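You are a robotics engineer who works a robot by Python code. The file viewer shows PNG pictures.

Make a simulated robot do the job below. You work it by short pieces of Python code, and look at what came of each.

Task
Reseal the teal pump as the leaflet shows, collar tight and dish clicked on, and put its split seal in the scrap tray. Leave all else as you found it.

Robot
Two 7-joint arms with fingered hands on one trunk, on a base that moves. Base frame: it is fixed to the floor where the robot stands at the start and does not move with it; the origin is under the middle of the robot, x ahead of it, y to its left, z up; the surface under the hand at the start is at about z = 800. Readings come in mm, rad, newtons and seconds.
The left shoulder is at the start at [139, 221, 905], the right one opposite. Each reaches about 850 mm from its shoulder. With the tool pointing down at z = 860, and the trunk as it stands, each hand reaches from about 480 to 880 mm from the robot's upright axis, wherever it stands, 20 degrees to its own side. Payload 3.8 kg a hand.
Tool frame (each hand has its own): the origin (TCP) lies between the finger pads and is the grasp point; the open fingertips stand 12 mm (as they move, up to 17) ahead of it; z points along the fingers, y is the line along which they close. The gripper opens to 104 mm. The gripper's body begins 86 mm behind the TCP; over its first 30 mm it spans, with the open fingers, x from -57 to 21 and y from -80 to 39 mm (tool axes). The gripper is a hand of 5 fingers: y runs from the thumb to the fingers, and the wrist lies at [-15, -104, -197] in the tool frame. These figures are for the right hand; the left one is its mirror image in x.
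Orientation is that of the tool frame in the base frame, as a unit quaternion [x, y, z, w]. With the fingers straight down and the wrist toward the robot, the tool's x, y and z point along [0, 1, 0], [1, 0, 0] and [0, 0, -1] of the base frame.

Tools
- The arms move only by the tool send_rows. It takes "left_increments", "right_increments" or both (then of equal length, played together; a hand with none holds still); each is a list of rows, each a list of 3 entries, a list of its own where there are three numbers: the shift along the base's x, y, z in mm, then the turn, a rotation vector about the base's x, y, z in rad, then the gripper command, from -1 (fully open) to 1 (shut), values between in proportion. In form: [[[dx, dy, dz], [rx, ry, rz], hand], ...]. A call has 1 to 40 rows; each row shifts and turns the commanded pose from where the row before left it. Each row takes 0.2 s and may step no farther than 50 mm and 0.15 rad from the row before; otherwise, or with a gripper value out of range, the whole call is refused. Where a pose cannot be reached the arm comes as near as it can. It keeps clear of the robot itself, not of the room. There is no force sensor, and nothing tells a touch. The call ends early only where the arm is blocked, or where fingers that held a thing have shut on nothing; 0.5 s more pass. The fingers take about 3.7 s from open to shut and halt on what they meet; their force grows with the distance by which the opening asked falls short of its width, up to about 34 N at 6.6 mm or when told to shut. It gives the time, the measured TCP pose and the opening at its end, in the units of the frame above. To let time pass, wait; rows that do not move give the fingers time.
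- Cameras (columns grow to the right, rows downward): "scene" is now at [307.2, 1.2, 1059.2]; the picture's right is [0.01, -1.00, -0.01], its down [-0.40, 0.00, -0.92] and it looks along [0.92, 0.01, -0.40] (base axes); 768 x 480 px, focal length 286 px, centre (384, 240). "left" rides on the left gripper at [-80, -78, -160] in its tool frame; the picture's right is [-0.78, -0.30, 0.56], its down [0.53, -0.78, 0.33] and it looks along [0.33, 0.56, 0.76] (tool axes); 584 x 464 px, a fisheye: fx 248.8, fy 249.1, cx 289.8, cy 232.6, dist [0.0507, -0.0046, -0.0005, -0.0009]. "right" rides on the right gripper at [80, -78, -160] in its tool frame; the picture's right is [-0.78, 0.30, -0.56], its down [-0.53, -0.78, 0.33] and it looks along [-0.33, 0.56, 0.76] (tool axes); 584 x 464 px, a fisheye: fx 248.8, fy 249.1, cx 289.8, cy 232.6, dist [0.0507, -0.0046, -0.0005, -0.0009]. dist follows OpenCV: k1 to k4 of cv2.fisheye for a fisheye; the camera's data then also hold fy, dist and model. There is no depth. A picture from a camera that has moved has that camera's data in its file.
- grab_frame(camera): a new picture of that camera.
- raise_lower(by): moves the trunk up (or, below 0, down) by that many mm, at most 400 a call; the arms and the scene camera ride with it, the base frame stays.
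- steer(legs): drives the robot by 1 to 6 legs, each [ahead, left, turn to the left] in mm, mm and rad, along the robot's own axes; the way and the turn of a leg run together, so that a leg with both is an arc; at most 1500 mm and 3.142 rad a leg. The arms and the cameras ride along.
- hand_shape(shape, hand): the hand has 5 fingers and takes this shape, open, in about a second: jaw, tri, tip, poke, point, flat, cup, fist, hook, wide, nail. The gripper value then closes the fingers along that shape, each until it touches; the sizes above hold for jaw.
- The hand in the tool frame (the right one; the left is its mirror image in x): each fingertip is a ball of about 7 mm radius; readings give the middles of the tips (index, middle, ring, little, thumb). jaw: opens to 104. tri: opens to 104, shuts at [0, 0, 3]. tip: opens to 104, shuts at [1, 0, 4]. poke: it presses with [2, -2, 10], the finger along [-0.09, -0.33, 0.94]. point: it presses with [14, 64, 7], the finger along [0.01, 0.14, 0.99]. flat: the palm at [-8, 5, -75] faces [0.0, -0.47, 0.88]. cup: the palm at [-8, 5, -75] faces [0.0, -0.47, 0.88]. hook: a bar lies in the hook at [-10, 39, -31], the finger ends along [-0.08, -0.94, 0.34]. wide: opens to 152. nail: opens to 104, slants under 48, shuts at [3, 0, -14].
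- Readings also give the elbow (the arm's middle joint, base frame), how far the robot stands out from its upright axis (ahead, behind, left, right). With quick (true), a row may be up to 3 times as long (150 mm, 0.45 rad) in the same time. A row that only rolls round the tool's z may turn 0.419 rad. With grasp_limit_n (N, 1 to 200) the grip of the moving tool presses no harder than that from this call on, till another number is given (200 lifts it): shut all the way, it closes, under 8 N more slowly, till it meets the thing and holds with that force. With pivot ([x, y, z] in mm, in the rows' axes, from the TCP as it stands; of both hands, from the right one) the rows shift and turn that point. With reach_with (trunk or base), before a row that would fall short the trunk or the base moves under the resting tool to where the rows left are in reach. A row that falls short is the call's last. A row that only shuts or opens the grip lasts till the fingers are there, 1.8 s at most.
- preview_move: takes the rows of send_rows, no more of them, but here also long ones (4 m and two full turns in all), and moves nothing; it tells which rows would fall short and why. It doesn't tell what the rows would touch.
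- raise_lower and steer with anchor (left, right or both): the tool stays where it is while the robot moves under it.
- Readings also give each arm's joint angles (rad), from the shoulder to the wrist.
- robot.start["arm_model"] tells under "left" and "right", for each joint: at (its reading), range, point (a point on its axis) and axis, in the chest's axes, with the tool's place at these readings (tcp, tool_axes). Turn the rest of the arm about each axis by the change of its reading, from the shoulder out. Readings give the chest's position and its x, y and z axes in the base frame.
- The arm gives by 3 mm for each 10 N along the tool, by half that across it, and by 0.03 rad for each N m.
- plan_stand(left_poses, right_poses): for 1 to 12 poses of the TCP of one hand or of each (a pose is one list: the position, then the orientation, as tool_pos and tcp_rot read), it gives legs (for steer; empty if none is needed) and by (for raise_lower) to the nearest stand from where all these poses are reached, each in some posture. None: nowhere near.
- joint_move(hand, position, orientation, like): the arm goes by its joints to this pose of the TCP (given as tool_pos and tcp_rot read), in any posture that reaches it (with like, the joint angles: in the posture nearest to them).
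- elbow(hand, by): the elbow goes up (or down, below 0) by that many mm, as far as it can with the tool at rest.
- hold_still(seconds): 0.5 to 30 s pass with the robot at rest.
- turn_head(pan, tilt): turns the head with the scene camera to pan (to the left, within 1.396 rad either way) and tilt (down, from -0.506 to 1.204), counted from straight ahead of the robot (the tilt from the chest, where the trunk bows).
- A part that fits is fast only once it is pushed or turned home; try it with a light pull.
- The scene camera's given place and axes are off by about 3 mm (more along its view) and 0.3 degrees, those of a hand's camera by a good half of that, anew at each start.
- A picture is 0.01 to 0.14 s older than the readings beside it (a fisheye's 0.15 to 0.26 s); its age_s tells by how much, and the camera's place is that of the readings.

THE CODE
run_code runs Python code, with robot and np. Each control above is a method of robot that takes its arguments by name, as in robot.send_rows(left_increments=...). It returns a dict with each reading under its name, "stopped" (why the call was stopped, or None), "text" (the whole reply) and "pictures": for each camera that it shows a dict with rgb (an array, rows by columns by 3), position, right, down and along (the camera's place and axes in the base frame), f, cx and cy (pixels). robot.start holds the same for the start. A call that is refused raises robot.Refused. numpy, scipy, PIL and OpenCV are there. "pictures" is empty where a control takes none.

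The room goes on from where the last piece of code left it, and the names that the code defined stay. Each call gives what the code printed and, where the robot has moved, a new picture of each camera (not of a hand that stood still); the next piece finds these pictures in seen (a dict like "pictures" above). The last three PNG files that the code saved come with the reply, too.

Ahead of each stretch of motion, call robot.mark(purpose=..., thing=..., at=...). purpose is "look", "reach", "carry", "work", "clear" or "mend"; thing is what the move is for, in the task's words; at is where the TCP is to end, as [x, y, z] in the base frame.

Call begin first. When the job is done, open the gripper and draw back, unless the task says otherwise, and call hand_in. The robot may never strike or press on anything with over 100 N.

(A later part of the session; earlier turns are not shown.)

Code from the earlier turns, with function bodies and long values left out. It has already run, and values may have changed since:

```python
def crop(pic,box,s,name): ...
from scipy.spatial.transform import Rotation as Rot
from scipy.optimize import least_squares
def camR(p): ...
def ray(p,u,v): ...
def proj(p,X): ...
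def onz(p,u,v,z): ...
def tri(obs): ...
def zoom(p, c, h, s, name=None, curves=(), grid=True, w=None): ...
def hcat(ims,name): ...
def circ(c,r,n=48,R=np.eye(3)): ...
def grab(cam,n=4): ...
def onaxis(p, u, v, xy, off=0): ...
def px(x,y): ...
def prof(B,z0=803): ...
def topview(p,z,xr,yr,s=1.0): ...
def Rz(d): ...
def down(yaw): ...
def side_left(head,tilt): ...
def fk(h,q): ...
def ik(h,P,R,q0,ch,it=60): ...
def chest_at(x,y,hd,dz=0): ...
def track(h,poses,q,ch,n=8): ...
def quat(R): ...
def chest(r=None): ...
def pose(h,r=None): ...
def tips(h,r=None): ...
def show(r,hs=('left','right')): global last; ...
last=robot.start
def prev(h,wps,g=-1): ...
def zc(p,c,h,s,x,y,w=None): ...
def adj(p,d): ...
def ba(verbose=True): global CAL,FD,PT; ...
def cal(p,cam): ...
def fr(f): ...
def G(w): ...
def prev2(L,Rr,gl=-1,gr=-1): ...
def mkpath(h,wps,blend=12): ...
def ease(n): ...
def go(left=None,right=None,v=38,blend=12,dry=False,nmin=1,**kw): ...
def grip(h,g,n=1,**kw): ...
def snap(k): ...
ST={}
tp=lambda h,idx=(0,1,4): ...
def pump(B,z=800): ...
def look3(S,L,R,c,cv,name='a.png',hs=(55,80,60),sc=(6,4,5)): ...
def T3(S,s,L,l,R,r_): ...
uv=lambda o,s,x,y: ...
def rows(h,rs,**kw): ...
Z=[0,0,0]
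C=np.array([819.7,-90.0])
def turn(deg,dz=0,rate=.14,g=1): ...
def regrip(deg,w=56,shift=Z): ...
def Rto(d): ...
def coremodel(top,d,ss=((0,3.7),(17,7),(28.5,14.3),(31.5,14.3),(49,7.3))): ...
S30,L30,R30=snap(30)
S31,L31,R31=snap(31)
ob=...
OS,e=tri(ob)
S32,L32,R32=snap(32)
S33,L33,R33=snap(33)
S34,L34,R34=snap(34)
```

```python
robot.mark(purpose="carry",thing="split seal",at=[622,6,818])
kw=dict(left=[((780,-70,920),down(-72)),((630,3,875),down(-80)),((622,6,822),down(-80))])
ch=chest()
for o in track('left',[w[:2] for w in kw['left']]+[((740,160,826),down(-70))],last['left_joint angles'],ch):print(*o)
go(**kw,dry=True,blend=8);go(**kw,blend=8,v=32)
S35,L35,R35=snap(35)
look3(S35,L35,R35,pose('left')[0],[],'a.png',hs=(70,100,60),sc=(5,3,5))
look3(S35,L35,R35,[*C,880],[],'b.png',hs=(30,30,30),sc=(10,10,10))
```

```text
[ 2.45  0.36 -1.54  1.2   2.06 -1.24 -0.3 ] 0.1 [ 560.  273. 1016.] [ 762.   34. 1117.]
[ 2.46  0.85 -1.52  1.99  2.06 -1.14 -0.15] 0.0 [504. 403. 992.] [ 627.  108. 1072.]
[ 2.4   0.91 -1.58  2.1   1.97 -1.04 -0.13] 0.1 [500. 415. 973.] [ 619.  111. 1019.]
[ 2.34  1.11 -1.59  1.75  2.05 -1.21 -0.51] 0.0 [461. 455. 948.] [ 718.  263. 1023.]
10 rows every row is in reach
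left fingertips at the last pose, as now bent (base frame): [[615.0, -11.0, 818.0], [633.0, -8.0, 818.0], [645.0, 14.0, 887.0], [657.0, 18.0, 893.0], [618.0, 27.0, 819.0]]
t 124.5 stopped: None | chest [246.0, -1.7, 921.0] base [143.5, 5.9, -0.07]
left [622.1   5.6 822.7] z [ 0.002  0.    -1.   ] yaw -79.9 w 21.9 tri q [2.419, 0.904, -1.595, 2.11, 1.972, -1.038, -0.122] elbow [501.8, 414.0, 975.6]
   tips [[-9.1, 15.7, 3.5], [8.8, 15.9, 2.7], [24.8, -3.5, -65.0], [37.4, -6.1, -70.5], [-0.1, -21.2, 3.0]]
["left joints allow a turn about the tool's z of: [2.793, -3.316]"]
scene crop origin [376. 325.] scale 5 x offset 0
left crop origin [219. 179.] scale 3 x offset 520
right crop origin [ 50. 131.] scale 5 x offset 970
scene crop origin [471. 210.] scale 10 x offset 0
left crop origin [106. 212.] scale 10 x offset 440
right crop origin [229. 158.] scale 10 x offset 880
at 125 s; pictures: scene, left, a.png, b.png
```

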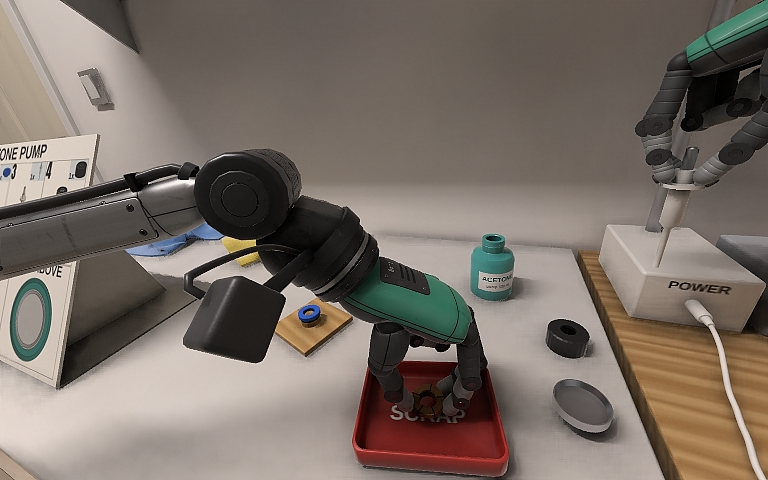

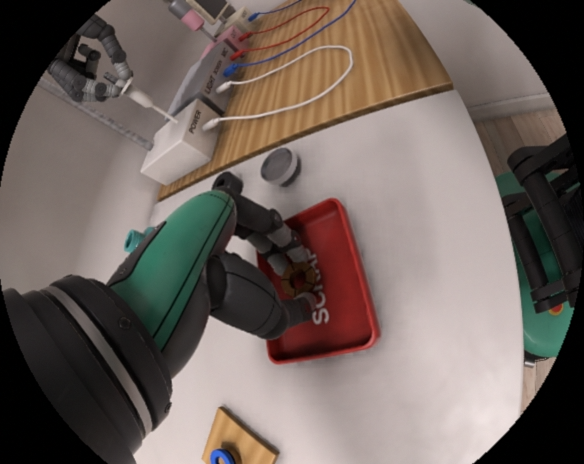

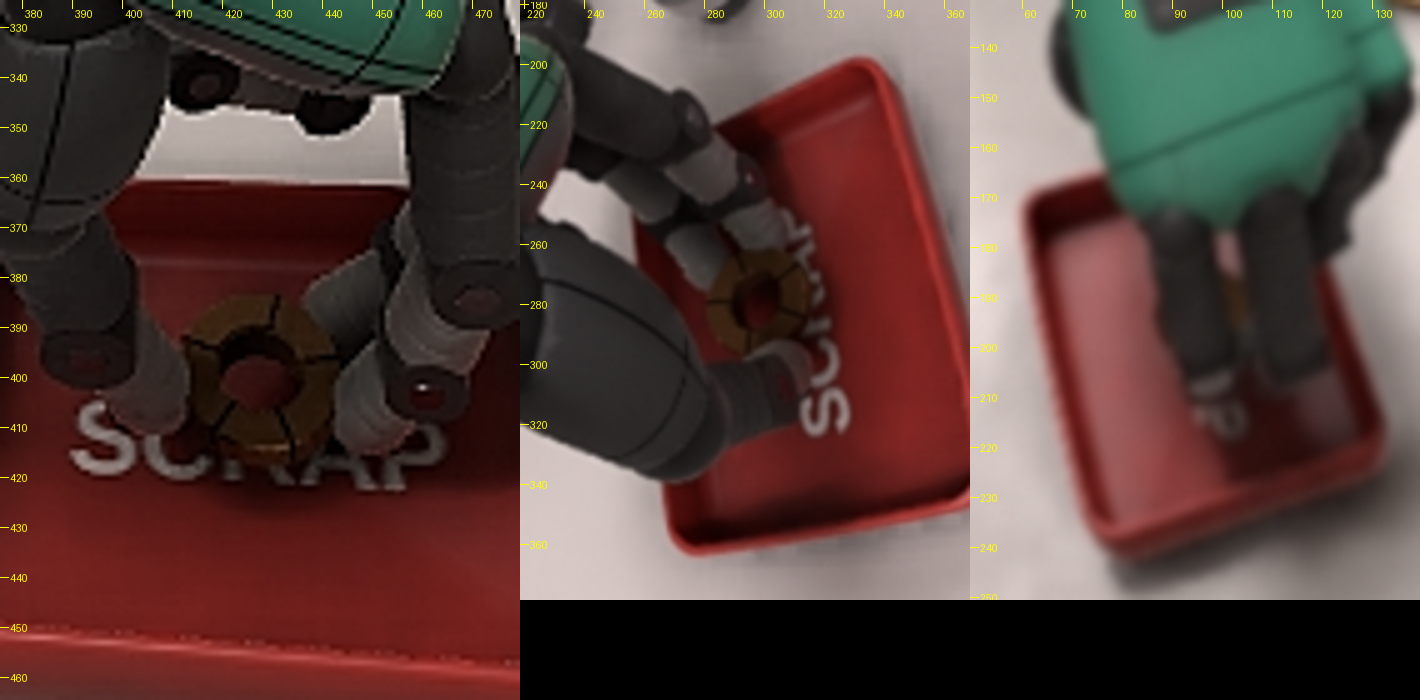

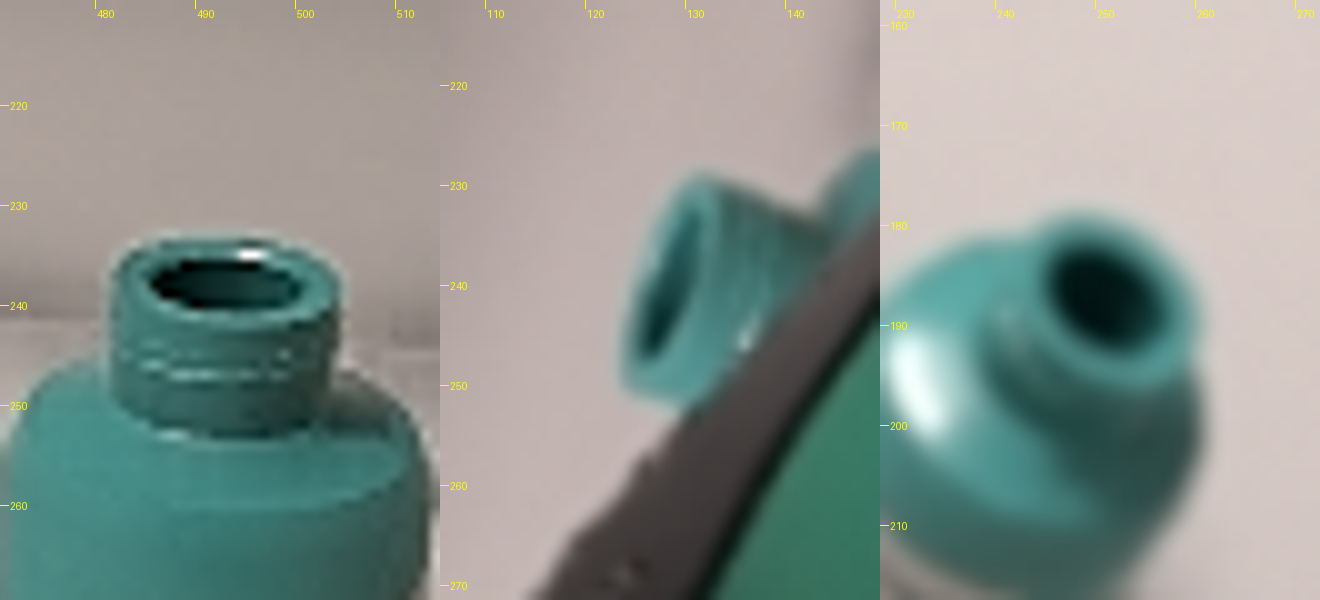

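```python
NK,e=T3(S35,uv((471,210),10,227,282),L35,uv((106,212),10,669-440,283),R35,uv((229,158),10,1108-880,298));print('neck top',NK,e)
rows('left',[([0,0,-4],Z,1),([0,0,-2],Z,1),(Z,Z,G(48))])
SE=PT['seal']
robot.mark(purpose="reach",thing="new blue seal",at=[SE[0],SE[1],823.5])
kw=dict(left=[((622,6,865),down(-80)),((SE[0]-8,SE[1]-8,868),down(-70)),((SE[0],SE[1],835),down(-70))])
go(**kw,blend=6,v=32)
S36,L36,R36=snap(36)
look3(S36,L36,R36,SE,[circ(SE,14.7)]+tp('left'),'b.png',hs=(45,60,35),sc=(7,5,8))
```

```text
neck top [817.8 -90.8 882.7] [1.5, 2.0, 0.5]
t 126.6 stopped: None | chest [245.8, -1.8, 921.0] base [143.5, 5.9, -0.07]
left [623.4   6.  816.2] z [ 0.002 -0.002 -1.   ] yaw -79.9 w 48.8 tri q [2.407, 0.909, -1.602, 2.117, 1.958, -1.028, -0.126] elbow [500.3, 418.3, 970.1]
   tips [[-8.7, 31.8, 4.3], [9.0, 30.4, 4.0], [24.6, -6.8, -56.4], [37.3, -8.1, -61.8], [0.2, -31.8, 3.1]]
right [ 714.7 -218.6  988.9] z [ 0.004  0.099 -0.995] yaw 34.9 w 10.8 tri q [2.499, 0.983, -1.328, 1.623, 1.899, -1.447, 0.117] elbow [413.7, -463.3, 988.1]
   tips [[9.1, 11.6, 4.4], [-8.6, 10.2, 2.0], [-24.8, -5.2, -64.5], [-37.5, -4.9, -71.5], [-0.8, -10.1, 2.1]]
["left joints allow a turn about the tool's z of: [2.793, -3.316]"]
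t 129.4 stopped: None | chest [243.7, -1.5, 923.0] base [143.5, 5.9, -0.07]
left [738.4 161.5 832.8] z [-0.001  0.006 -1.   ] yaw -70.3 w 48.6 tri q [2.349, 1.114, -1.581, 1.756, 2.056, -1.232, -0.513] elbow [461.7, 455.9, 953.4]
   tips [[-8.3, 31.2, 3.6], [9.0, 30.4, 4.0], [24.5, -7.3, -54.7], [37.3, -8.1, -61.8], [0.2, -31.8, 3.1]]
["left joints allow a turn about the tool's z of: [2.269, -3.665]"]
scene crop origin [277. 269.] scale 7 x offset 0
left crop origin [255. 219.] scale 5 x offset 462
right crop origin [117.  74.] scale 8 x offset 912
at 129 s; pictures: scene, left, b.png
```

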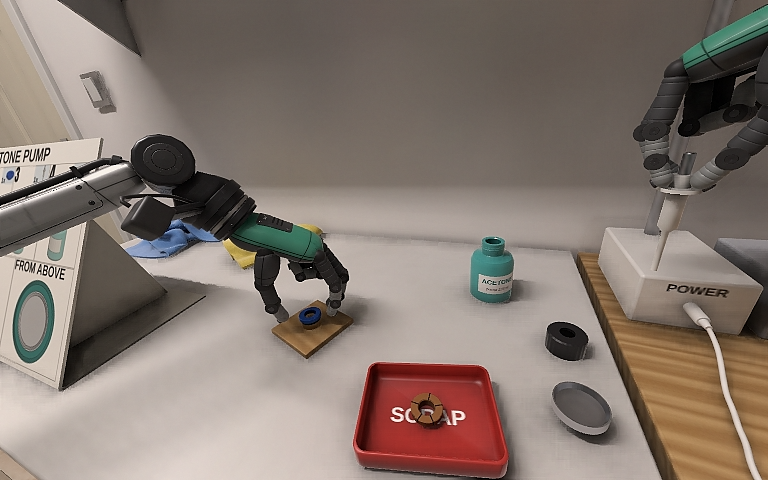

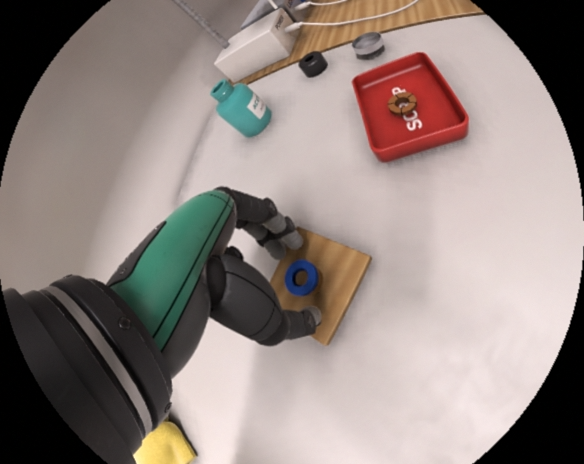

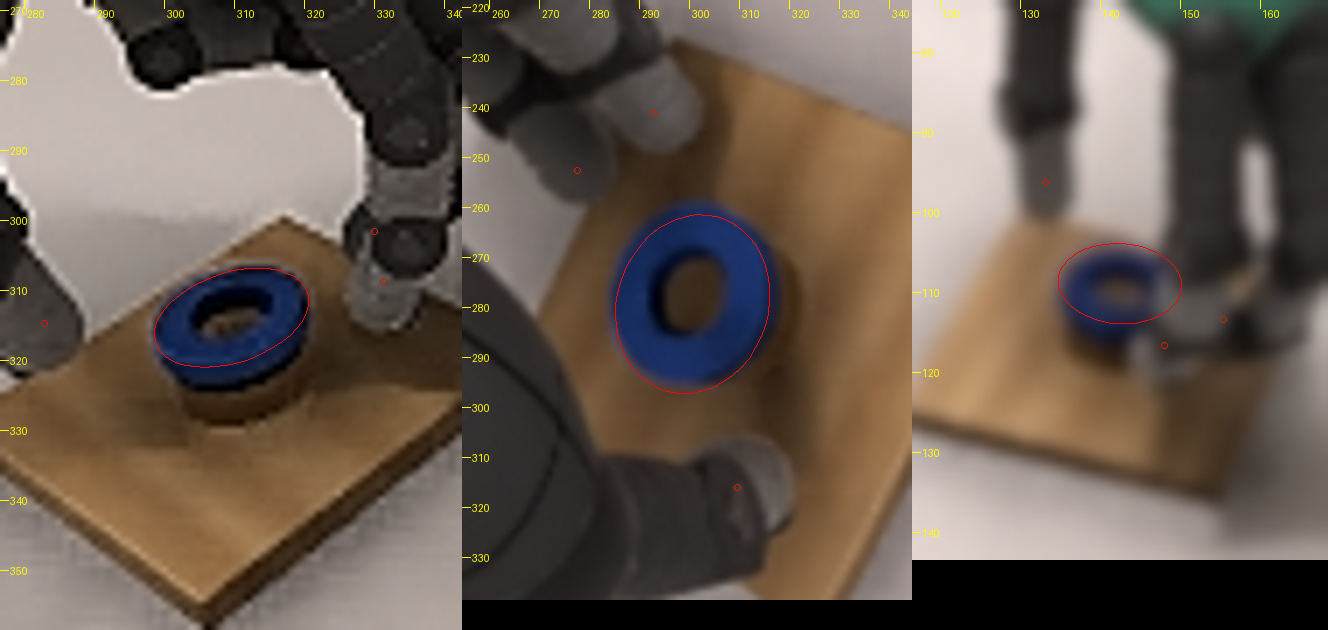

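```python
rows('left',[([.6,-.4,-4],Z,G(44)),([.5,-.3,-2.7],Z,G(42)),([0,0,-1.3],Z,G(42)),([0,0,-.4],Z,G(42))])
print(tips('left').round(1))
if abs(pose('left')[0][2]-823.8)<1.2:
    grip('left',1,grasp_limit_n=8)
    robot.mark(purpose="carry",thing="new blue seal",at=[818.5,-90.5,891])
    rows('left',[([0,0,d],Z,1) for d in (3,6,8,8)])
S37,L37,R37=snap(37)
look3(S37,L37,R37,pose('left')[0],tp('left'),'b.png',hs=(35,50,30),sc=(9,6,10))
```

```text
t 130.5 stopped: None | chest [243.8, -1.5, 923.0] base [143.5, 5.9, -0.07]
left [740.7 160.3 825.7] z [-0.001  0.006 -1.   ] yaw -70.3 w 42.2 tri q [2.334, 1.114, -1.585, 1.758, 2.049, -1.218, -0.518] elbow [461.5, 452.1, 947.9]
   tips [[-9.2, 28.2, 3.4], [9.1, 28.1, 4.3], [24.5, -7.3, -54.7], [35.7, -8.9, -61.3], [0.1, -29.3, 3.5]]
right [ 714.8 -218.5  988.9] z [ 0.004  0.099 -0.995] yaw 34.9 w 10.8 tri q [2.491, 0.986, -1.332, 1.627, 1.899, -1.44, 0.117] elbow [413.8, -462.8, 988.8]
   tips [[9.1, 11.6, 4.4], [-8.6, 10.2, 2.0], [-24.8, -5.2, -64.5], [-37.5, -4.9, -71.5], [-0.8, -10.1, 2.1]]
["left joints allow a turn about the tool's z of: [2.269, -3.665]"]
[[741.5 130.7 822.1]
 [758.7 136.9 821.2]
 [761.4 175.1 880.5]
 [771.4 180.3 887.1]
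 [730.9 187.9 822.4]]
scene crop origin [284. 276.] scale 9 x offset 0
left crop origin [255. 227.] scale 6 x offset 468
right crop origin [121.  77.] scale 10 x offset 912
at 131 s; pictures: scene, left, b.png
```

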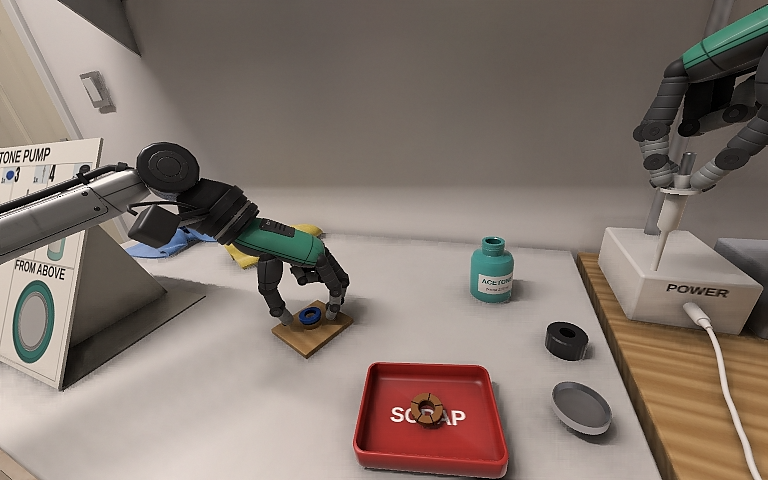

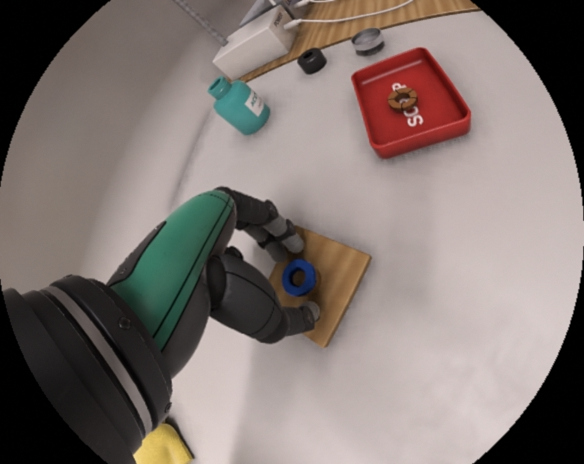

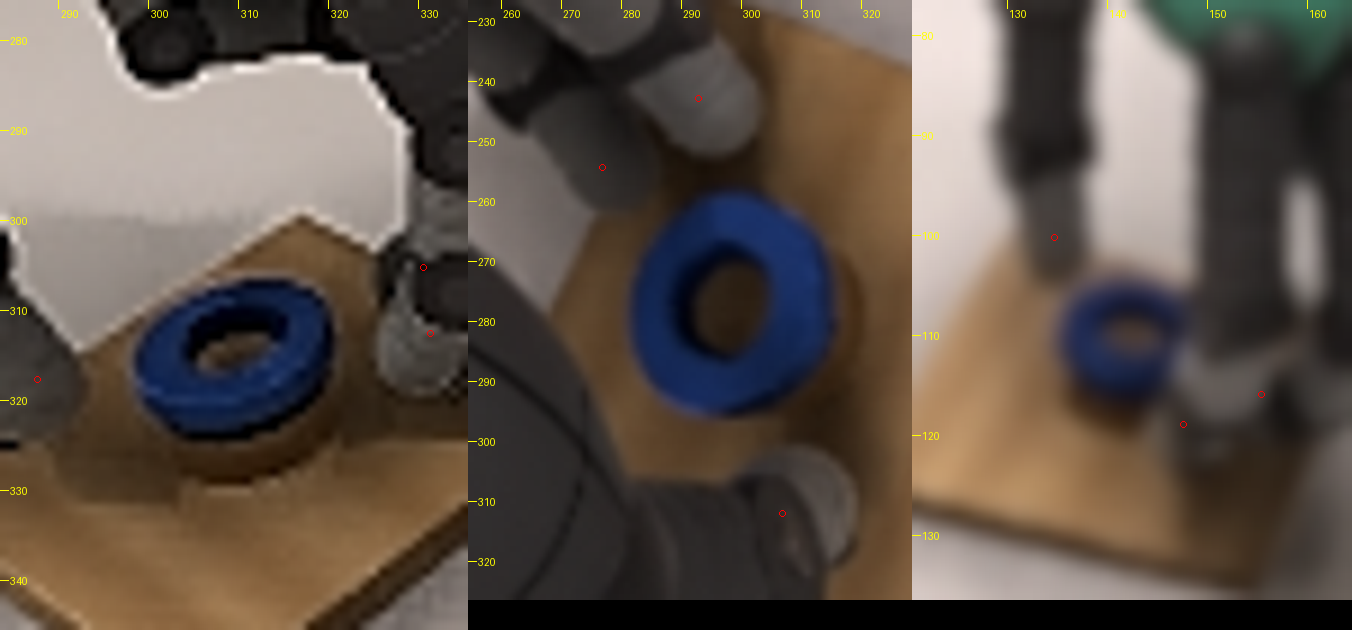

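```python
rows('left',[([0,-.4,-1.9],Z,G(39)),(Z,Z,1)],grasp_limit_n=8)
robot.mark(purpose="carry",thing="new blue seal",at=[818.5,-90.5,891])
rows('left',[([0,0,d],Z,1) for d in (3,6,8,8)])
S38,L38,R38=snap(38)
look3(S38,L38,R38,pose('left')[0],tp('left'),'b.png',hs=(35,50,30),sc=(9,6,10))
```

```text
t 132.4 stopped: None | chest [243.8, -1.5, 923.0] base [143.5, 5.9, -0.07]
left [739.3 159.5 823.1] z [-0.001  0.006 -1.   ] yaw -70.3 w 19.7 tri q [2.33, 1.115, -1.585, 1.766, 2.046, -1.213, -0.515] elbow [456.8, 455.8, 947.7]
   tips [[-9.1, 16.1, 3.7], [8.3, 17.5, 4.6], [24.9, -6.5, -60.5], [36.4, -6.8, -66.3], [0.7, -18.6, 2.9]]
right [ 714.7 -218.6  988.9] z [ 0.004  0.099 -0.995] yaw 34.9 w 10.8 tri q [2.491, 0.986, -1.332, 1.627, 1.899, -1.44, 0.117] elbow [413.8, -462.8, 988.8]
   tips [[9.1, 11.6, 4.4], [-8.6, 10.2, 2.0], [-24.8, -5.2, -64.5], [-37.5, -4.9, -71.5], [-0.8, -10.1, 2.1]]
["left joints allow a turn about the tool's z of: [2.269, -3.665]"]
t 133.6 stopped: None | chest [243.7, -1.4, 923.0] base [143.5, 5.9, -0.07]
left [739.7 159.3 849.6] z [-0.001  0.006 -1.   ] yaw -70.3 w 19.3 tri q [2.358, 1.091, -1.55, 1.73, 2.063, -1.267, -0.499] elbow [464.4, 450.8, 955.6]
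   tips [[-8.2, 14.6, 3.5], [8.3, 17.5, 4.6], [24.9, -4.9, -65.0], [37.0, -5.2, -68.8], [0.7, -18.6, 2.9]]
right [ 714.7 -218.5  988.9] z [ 0.005  0.096 -0.995] yaw 34.9 w 10.8 tri q [2.491, 0.986, -1.332, 1.627, 1.899, -1.44, 0.117] elbow [413.8, -462.8, 988.8]
   tips [[9.1, 11.6, 4.4], [-8.6, 10.2, 2.0], [-24.8, -5.2, -64.5], [-37.5, -4.9, -71.5], [-0.8, -10.1, 2.1]]
["left joints allow a turn about the tool's z of: [1.745, -3.665]"]
scene crop origin [280. 262.] scale 9 x offset 0
left crop origin [257. 227.] scale 6 x offset 468
right crop origin [123.  67.] scale 10 x offset 912
at 134 s; pictures: scene, left, b.png
```

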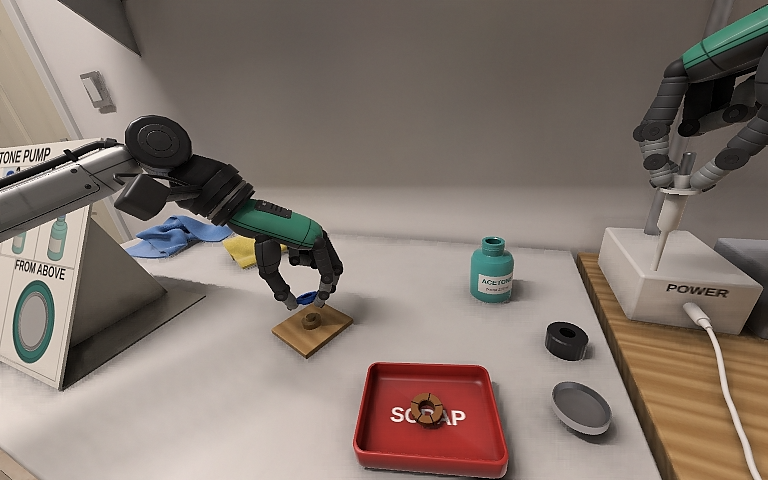

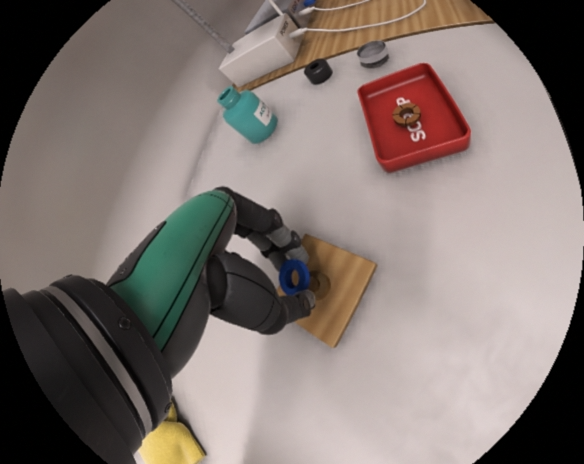

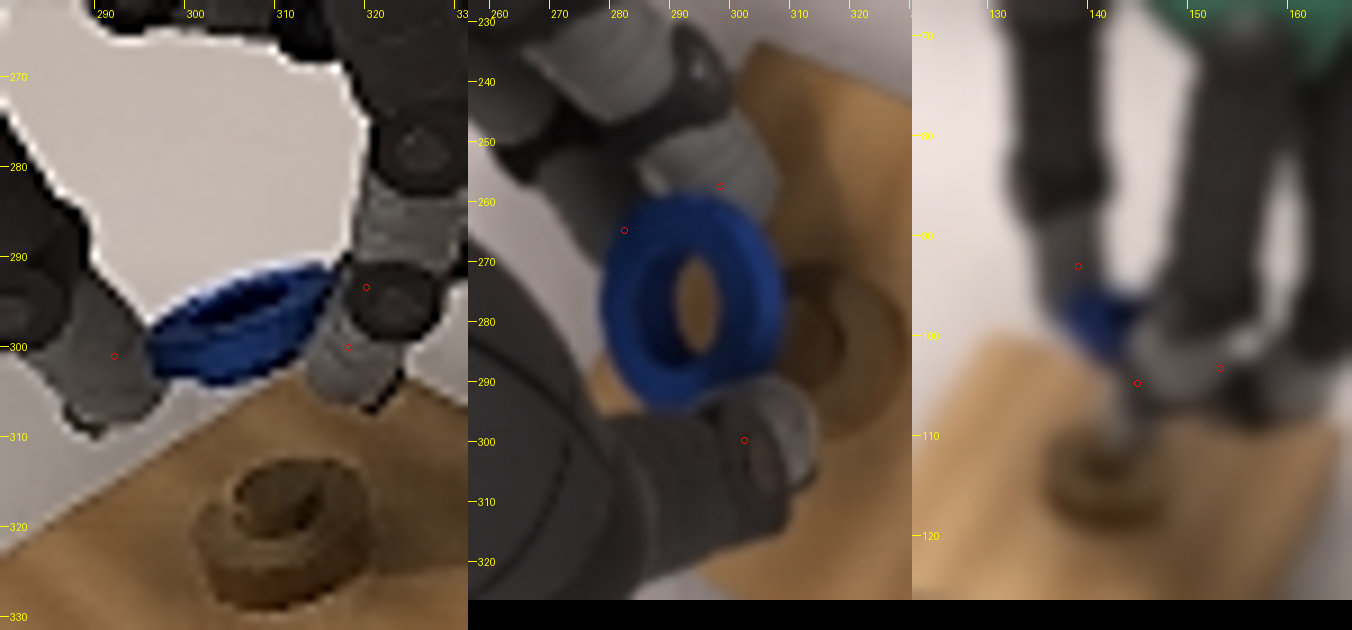

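```python
def sealmodel(c,n):
    n=np.array(n,float);n/=np.linalg.norm(n);R=Rto(n);c=np.array(c,float)
    return [circ(c,14.7,R=R),circ(c,7.7,R=R),circ(c-5*n,14.7,R=R),circ(c-8*n,7.7,R=R)]
def fitc(obs,x0,model):
    def res(x):
        M=model(x[:3],[x[3],x[4],1]);out=[]
        for p,k,pts in obs:
            q=proj(p,M[k]);a,b=q[:-1],q[1:]
            for u in pts:
                t=np.clip(((u-a)*(b-a)).sum(1)/((b-a)**2).sum(1),0,1);out.append(np.linalg.norm(a+t[:,None]*(b-a)-u,axis=1).min())
        return np.array(out)
    s=least_squares(res,x0,diff_step=None,x_scale=[1,1,1,.05,.05]);return s.x,np.sqrt(np.mean(s.fun**2))
ps,pL=cal(S38,'scene'),cal(L38,'left')
us=lambda l:np.array([uv((280,262),9,*a) for a in l]);ul=lambda l:np.array([uv((257,227),6,a[0]-468,a[1]) for a in l])
obs=[(ps,0,us([(147,331),(180,305),(220,283),(270,267),(315,262),(333,270)])),(ps,1,us([(192,320),(240,287),(286,283),(245,312)])),
(pL,0,ul([(600,305),(610,250),(640,207),(685,193),(612,360),(645,402),(750,300),(737,235)])),(pL,1,ul([(633,310),(680,250),(720,305),(672,368)])),(pL,2,ul([(783,300),(770,240)]))]
P,R=pose('left');x,e=fitc(obs,[*P,.2,.1],sealmodel);n=np.array([x[3],x[4],1]);n/=np.linalg.norm(n)
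print(x,e,'tilt',np.degrees(np.arccos(n[2])),'in tool',R.T@(x[:3]-P),R.T@n)
seal_c,seal_n=R.T@(x[:3]-P),R.T@n
look3(S38,L38,None,P,sealmodel(x[:3],n),'b.png',hs=(25,35,30),sc=(14,10,10))
```

```text
[741.46629842 159.41985638 850.90894197   0.27517654   0.19324157] 0.3851699504299284 tilt 18.585246884468653 in tool [ 1.7046884   0.47474448 -1.31002284] [ 0.30827249 -0.09013745 -0.94701812]
scene crop origin [288. 272.] scale 14 x offset 0
left crop origin [268. 242.] scale 10 x offset 504
at 134 s; pictures: b.png
```

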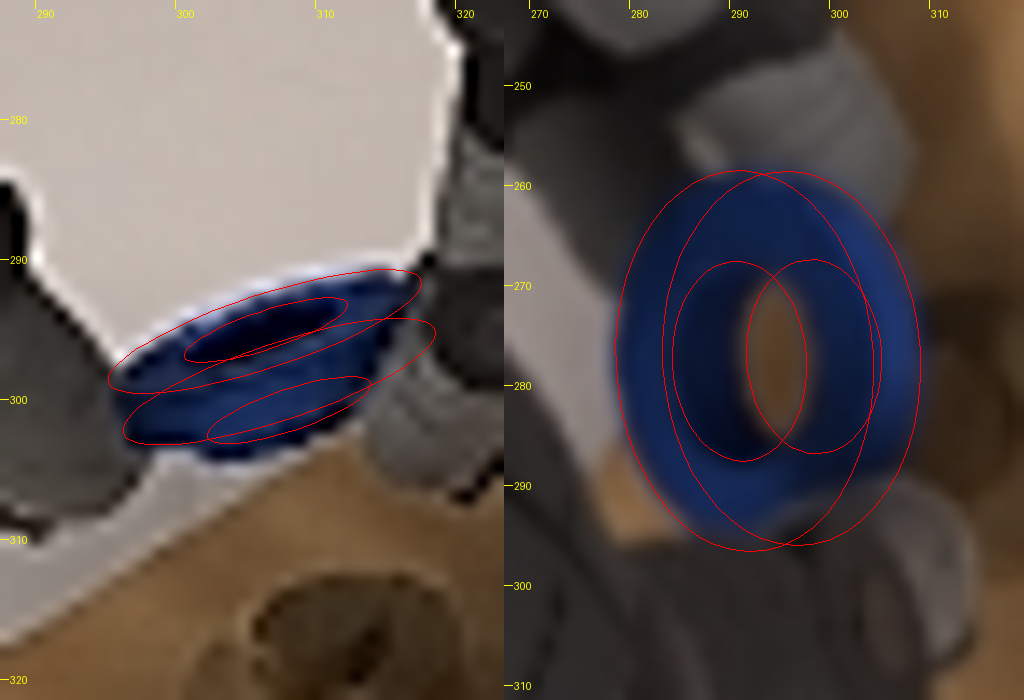

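```python
NK=np.array([818.3,-90.2,883.8])
R0_=down(-70);n0=R0_@seal_n;ax=np.cross(n0,[0,0,1]);ax/=np.linalg.norm(ax)
RS=Rot.from_rotvec(ax*np.radians(5)).as_matrix()@R0_
cb=RS@(seal_c-5*seal_n);T=NK+[0.3,0.2,4]-cb;print('place at',T)
robot.mark(purpose="carry",thing="new blue seal",at=T.tolist())
kw=dict(left=[((760,95,905),RS),((T[0]-3,T[1]+10,925),RS),((T[0],T[1],T[2]+11),RS)])
go(**kw,blend=6,v=30)
S39,L39,R39=snap(39)
P,R=pose('left')
look3(S39,L39,R39,NK+[0,0,10],sealmodel(P+R@seal_c,R@seal_n)[:1]+[circ(NK,14.3)],'b.png',hs=(28,38,22),sc=(12,9,12))
```

```text
place at [817.88910653 -89.36319019 891.22100746]
t 136.2 stopped: stopped in row 12 (left hand): the held thing left the tool; the commanded pose is now the measured one | chest [245.8, -1.7, 923.1] base [143.5, 5.9, -0.07]
left [816.6 -84.6 908.8] z [ 0.067  0.055 -0.996] yaw -69.8 w 1.3 tri q [2.438, 0.236, -1.567, 1.037, 1.976, -1.229, -0.342] elbow [564.5, 241.2, 1013.7]
   tips [[-9.6, 5.2, 3.9], [9.2, 8.7, 3.5], [24.9, -6.8, -56.3], [35.3, -8.7, -60.5], [0.1, -8.9, 3.2]]
["left joints allow a turn about the tool's z of: [0.524, -1.92]", 'stopped in row 12 (left hand): the held thing left the tool; the commanded pose is now the measured one']
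scene crop origin [472. 205.] scale 12 x offset 0
left crop origin [276. 234.] scale 9 x offset 504
right crop origin [238. 161.] scale 12 x offset 1008
at 137 s; pictures: scene, left, b.png
```

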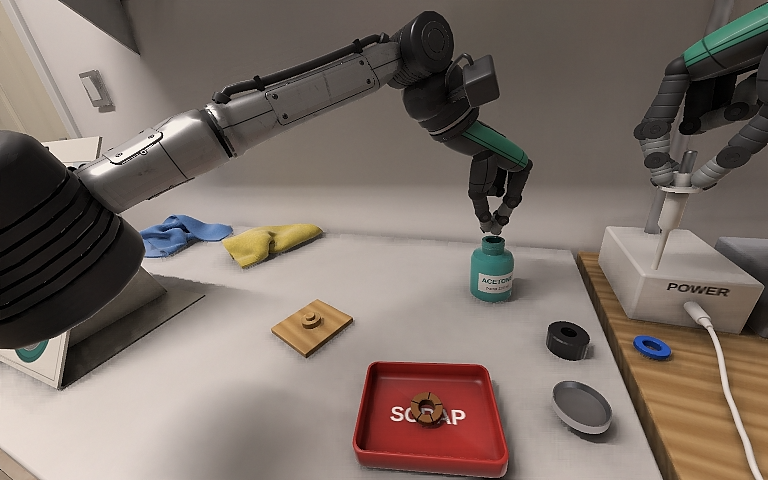

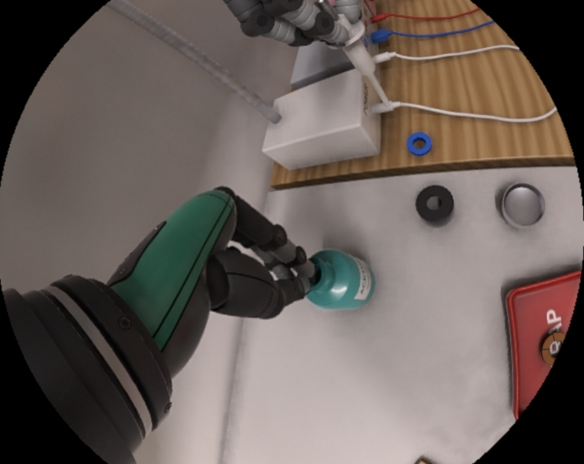

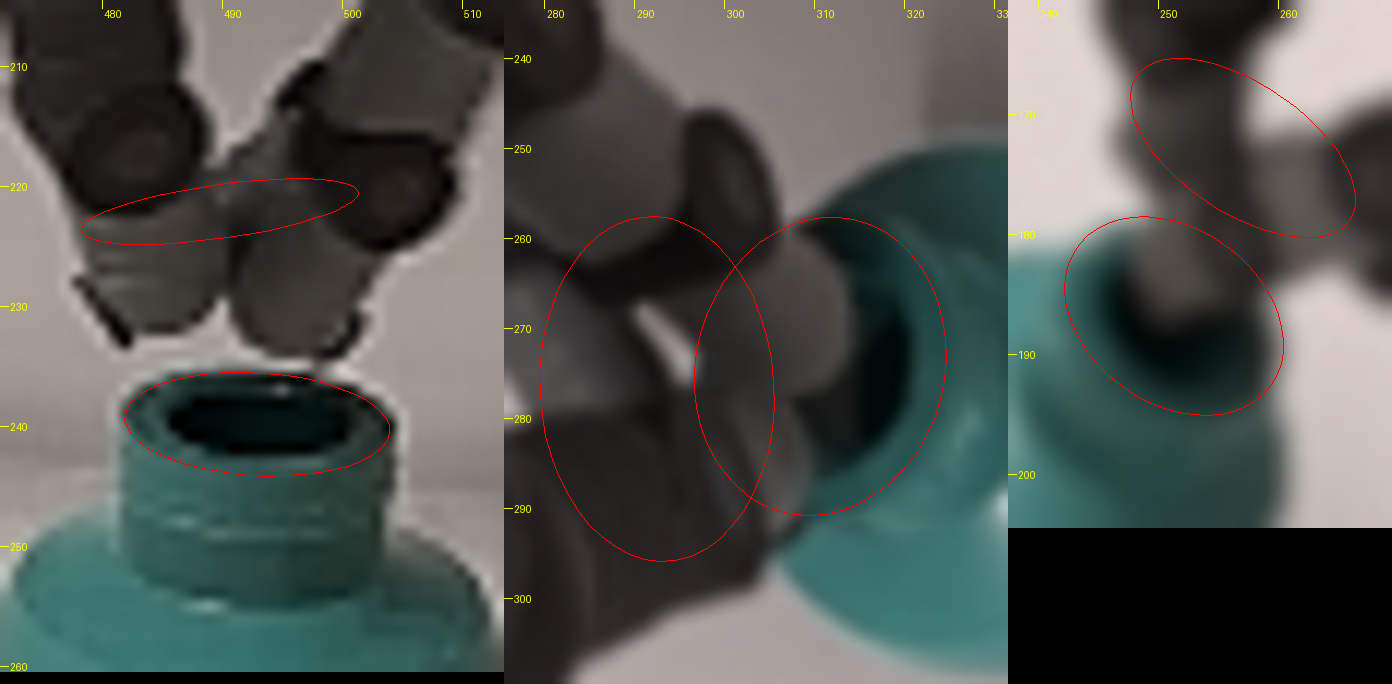

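```python
NS,e=T3(S39,(651.5,347),L39,(419.3,144),None,None);print(NS,e)
look3(S39,L39,R39,NS,[],'a.png',hs=(32,24,24),sc=(13,13,10))
look3(S39,L39,R39,[622,6,810],[],'b.png',hs=(32,24,24),sc=(13,13,10))
```

```text
[ 702.7 -229.8  805.2] [0.6, 0.6]
scene crop origin [627. 315.] scale 13 x offset 0
left crop origin [401. 119.] scale 13 x offset 624
right crop origin [197. 299.] scale 10 x offset 1092
scene crop origin [404. 374.] scale 13 x offset 0
left crop origin [538. 321.] scale 13 x offset 624
right crop origin [ 78. 172.] scale 10 x offset 1092
at 137 s; pictures: a.png, b.png
```

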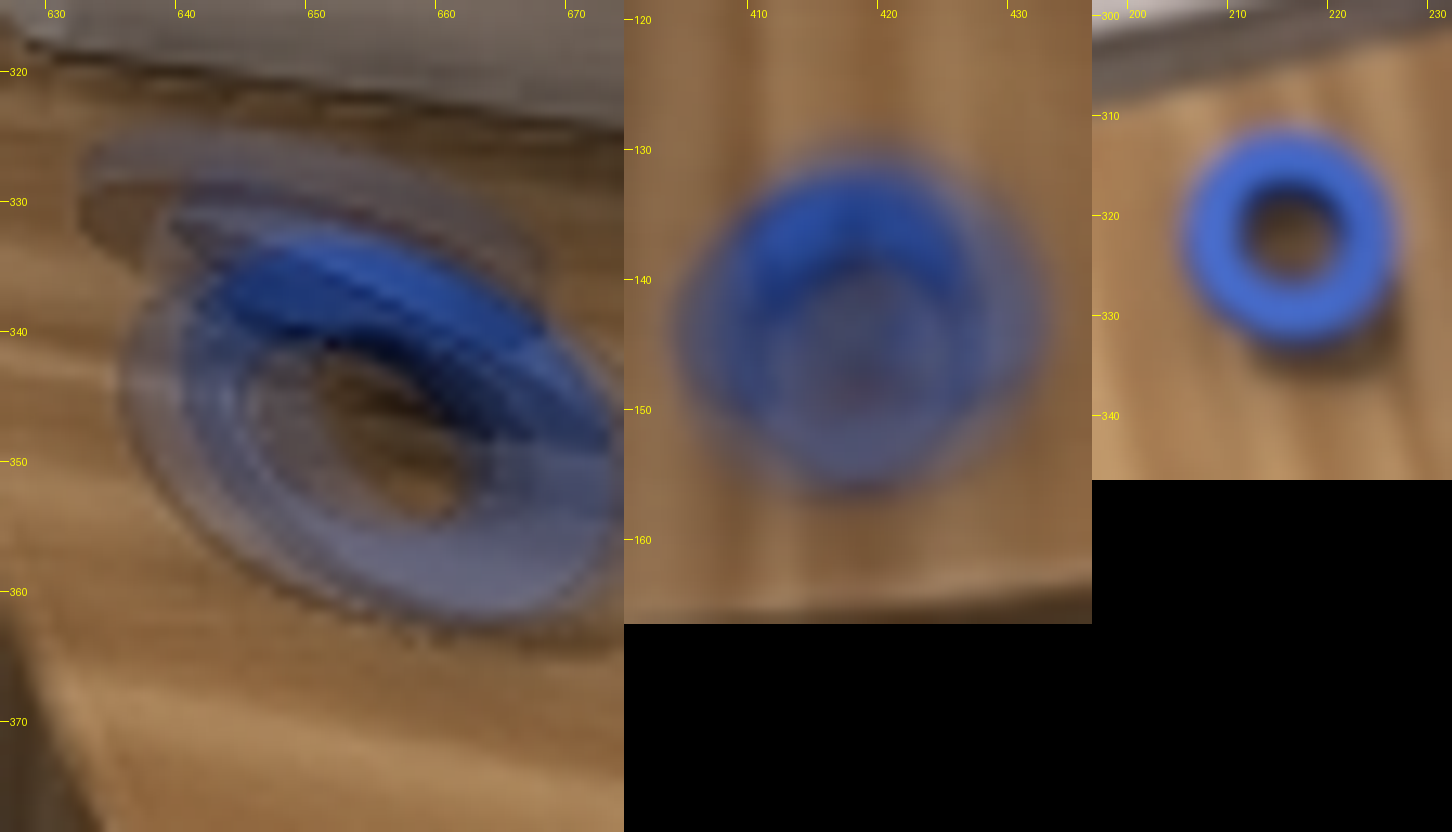

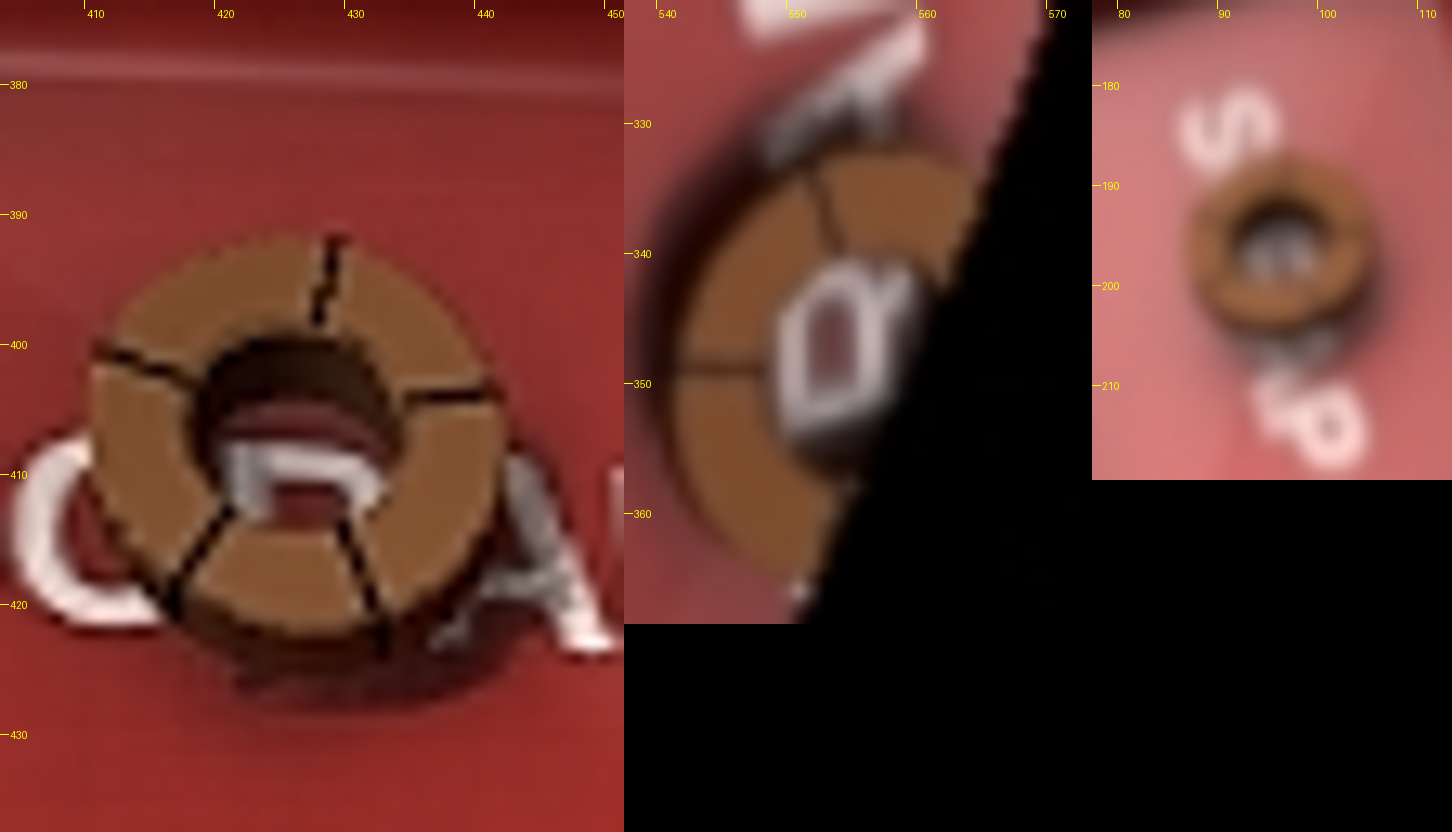

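```python
S40,L40,R40=snap(40)
look3(S40,L40,R40,NS,[],'a.png',hs=(36,24,24),sc=(11,13,13))
hcat([zoom(S40,(650,340),90,4,w=110),zoom(R40,(230,320),70,5)],'b.png')
```

```text
scene crop origin [624. 311.] scale 11 x offset 0
left crop origin [401. 119.] scale 13 x offset 594
right crop origin [197. 299.] scale 13 x offset 1062
at 137 s; pictures: a.png, b.png
```

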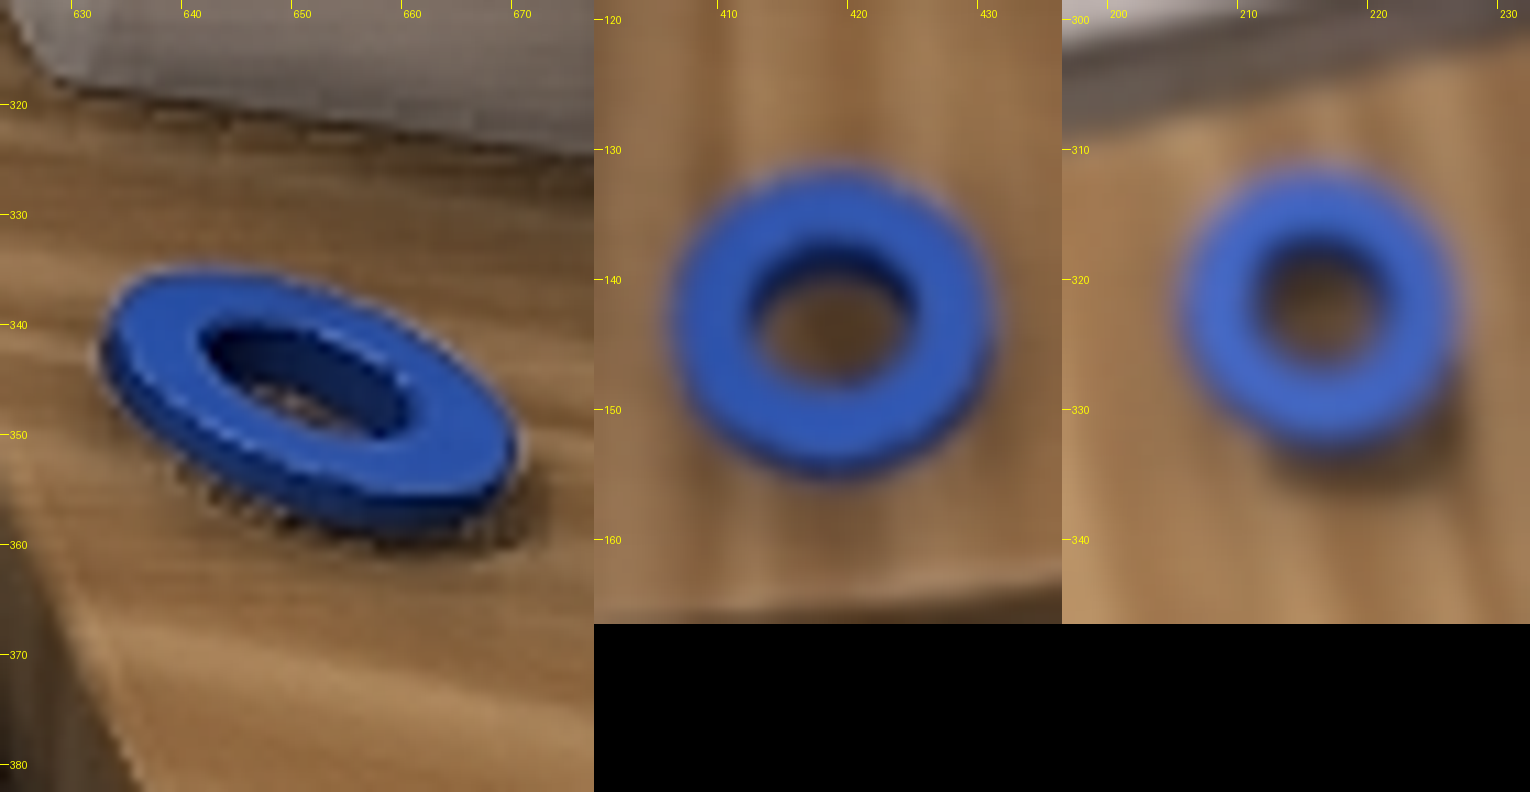

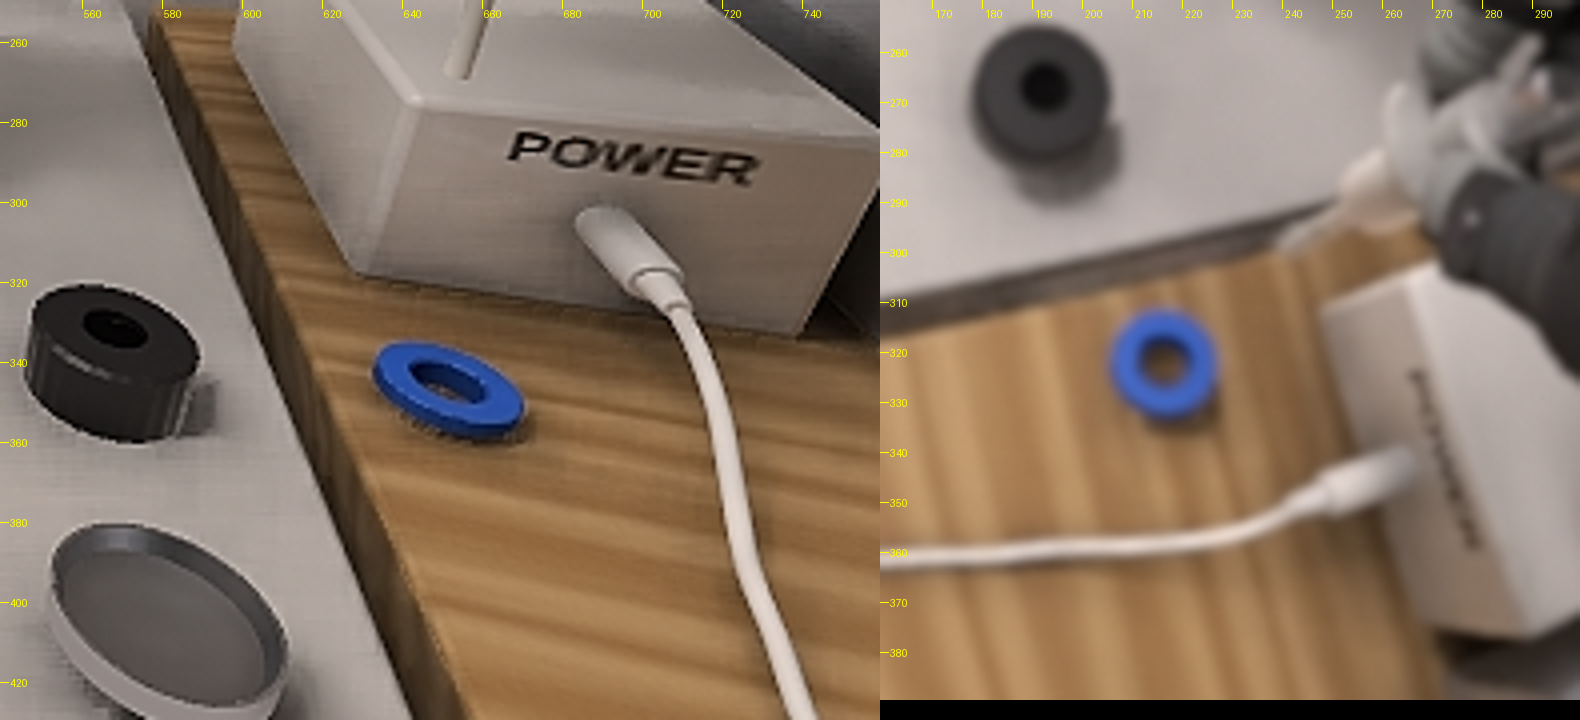

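```python
NS,e=T3(S40,uv((624,311),11,310,380),L40,uv((401,119),13,833-594,312),R40,uv((197,299),13,1319-1062,301));print('seal top',NS,e)
print('old seal top (tray)',T3(S39,uv((404,374),13,296,433),None,None,R39,uv((78,172),10,1282-1092,242)))
zs=lambda x,y:zc(0,(650,340),90,4,x,y,110);zr=lambda x,y:zc(0,(230,320),70,5,x-880,y)
for n,a,b in [('box corner bot',(356,274),(1322,311)),('box corner top',(416,99),(1408,276)),('box R bot',(797,335),(1428,634)),('plug at box',(597,224),(1402,461)),('plug end',(657,285),(1325,497)),('lead',(684,315),(1290,507)),('collar',(113,328),(1046,87))]:
    print(n,T3(S40,zs(*a),None,None,R40,zr(*b)))
pr=cal(R40,'right')
print('lead',[onz(pr,*zr(*a),803).round() for a in [(1230,535),(1160,543),(1050,548),(900,555)]])
print('desk edge',[onz(pr,*zr(*a),800).round() for a in [(1250,255),(1100,285),(900,333)]],'table edge',[onz(pr,*zr(*a),800).round() for a in [(1250,218),(1100,250),(900,293)]])
print(ST[5]['right_tool_pos'],ST[7]['right_tool_pos'],ST[23]['right_tool_pos'])
def handbox(h,r,z,xs,ys):
    P,R=pose(h,r);s=1 if h=='left' else -1
    c=np.array([[s*xs[0],ys[0],z],[s*xs[1],ys[0],z],[s*xs[1],ys[1],z],[s*xs[0],ys[1],z],[s*xs[0],ys[0],z]])
    c=np.vstack([np.linspace(a,b,8) for a,b in zip(c,c[1:])]);return P+c@R.T
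hcat([zoom(cal(R36,'right'),(155,85),55,7,None,[handbox('left',ST[36],-54,(0,50),(-20,40))]),zoom(cal(S36,'scene'),(310,270),55,7,None,[handbox('left',ST[36],-54,(0,50),(-20,40))])],'a.png')
hcat([zoom(cal(R32,'right'),(275,160),55,7,None,[handbox('left',ST[32],-54,(0,50),(-20,40))]),zoom(cal(S32,'scene'),(495,200),55,7,None,[handbox('left',ST[32],-54,(0,50),(-20,40))])],'b.png')
ch=chest()
for y in (-90,-105,-115,-125,-135):
    print(y,*track('left',[((NS[0],NS[1],880),down(y)),((NS[0],NS[1],812),down(y))],last['left_joint angles'],ch)[1])
```

```text
seal top [ 703.2 -229.5  808.2] [0.5, 0.6, 0.9]
old seal top (tray) (array([622.5,   7.7, 808.1]), [0.0, 0.0])
box corner bot (array([ 756.3, -241.5,  799.6]), [0.2, 0.2])
box corner top (array([ 754.3, -241.1,  863.4]), [0.1, 0.1])
box R bot (array([ 731.2, -339. ,  798. ]), [1.5, 1.5])
plug at box (array([ 740. , -285.5,  830.4]), [0.2, 0.2])
plug end (array([ 716. , -281.4,  829.4]), [0.1, 0.1])
lead (array([ 705.9, -278.7,  829. ]), [0.7, 0.7])
collar (array([ 709.5, -149. ,  819.5]), [0.2, 0.2])
lead [array([ 695., -280.,  803.]), array([ 678., -271.,  803.]), array([ 651., -257.,  803.]), array([ 617., -239.,  803.])]
desk edge [array([ 746., -216.,  800.]), array([ 701., -203.,  800.]), array([ 646., -189.,  800.])] table edge [array([ 752., -207.,  800.]), array([ 706., -194.,  800.]), array([ 651., -179.,  800.])]
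[817.6, -90.7, 934.0] [619.0, -121.7, 829.9] [706.4, -145.4, 824.7]
-90 [ 2.27  0.01 -1.56  1.15  2.01 -1.07 -0.4 ] 0.1 [579. 171. 969.] [ 718. -125. 1009.]
-105 [ 2.22 -0.08 -1.48  0.96  2.1  -1.24 -0.76] 0.1 [576. 145. 956.] [ 745. -132. 1009.]
-115 [ 2.2  -0.17 -1.45  0.78  2.14 -1.38 -0.98] 0.1 [569. 120. 951.] [ 761. -141. 1009.]
-125 [ 2.26 -0.3  -1.6   0.53  2.37 -1.5  -1.26] 4.1 [552.  84. 961.] [ 775. -153. 1009.]
-135 [ 2.25 -0.4  -1.57  0.34  2.35 -1.65 -1.46] 86.4 [538.  58. 956.] [ 780. -159. 1008.]
at 137 s; pictures: a.png, b.png
```

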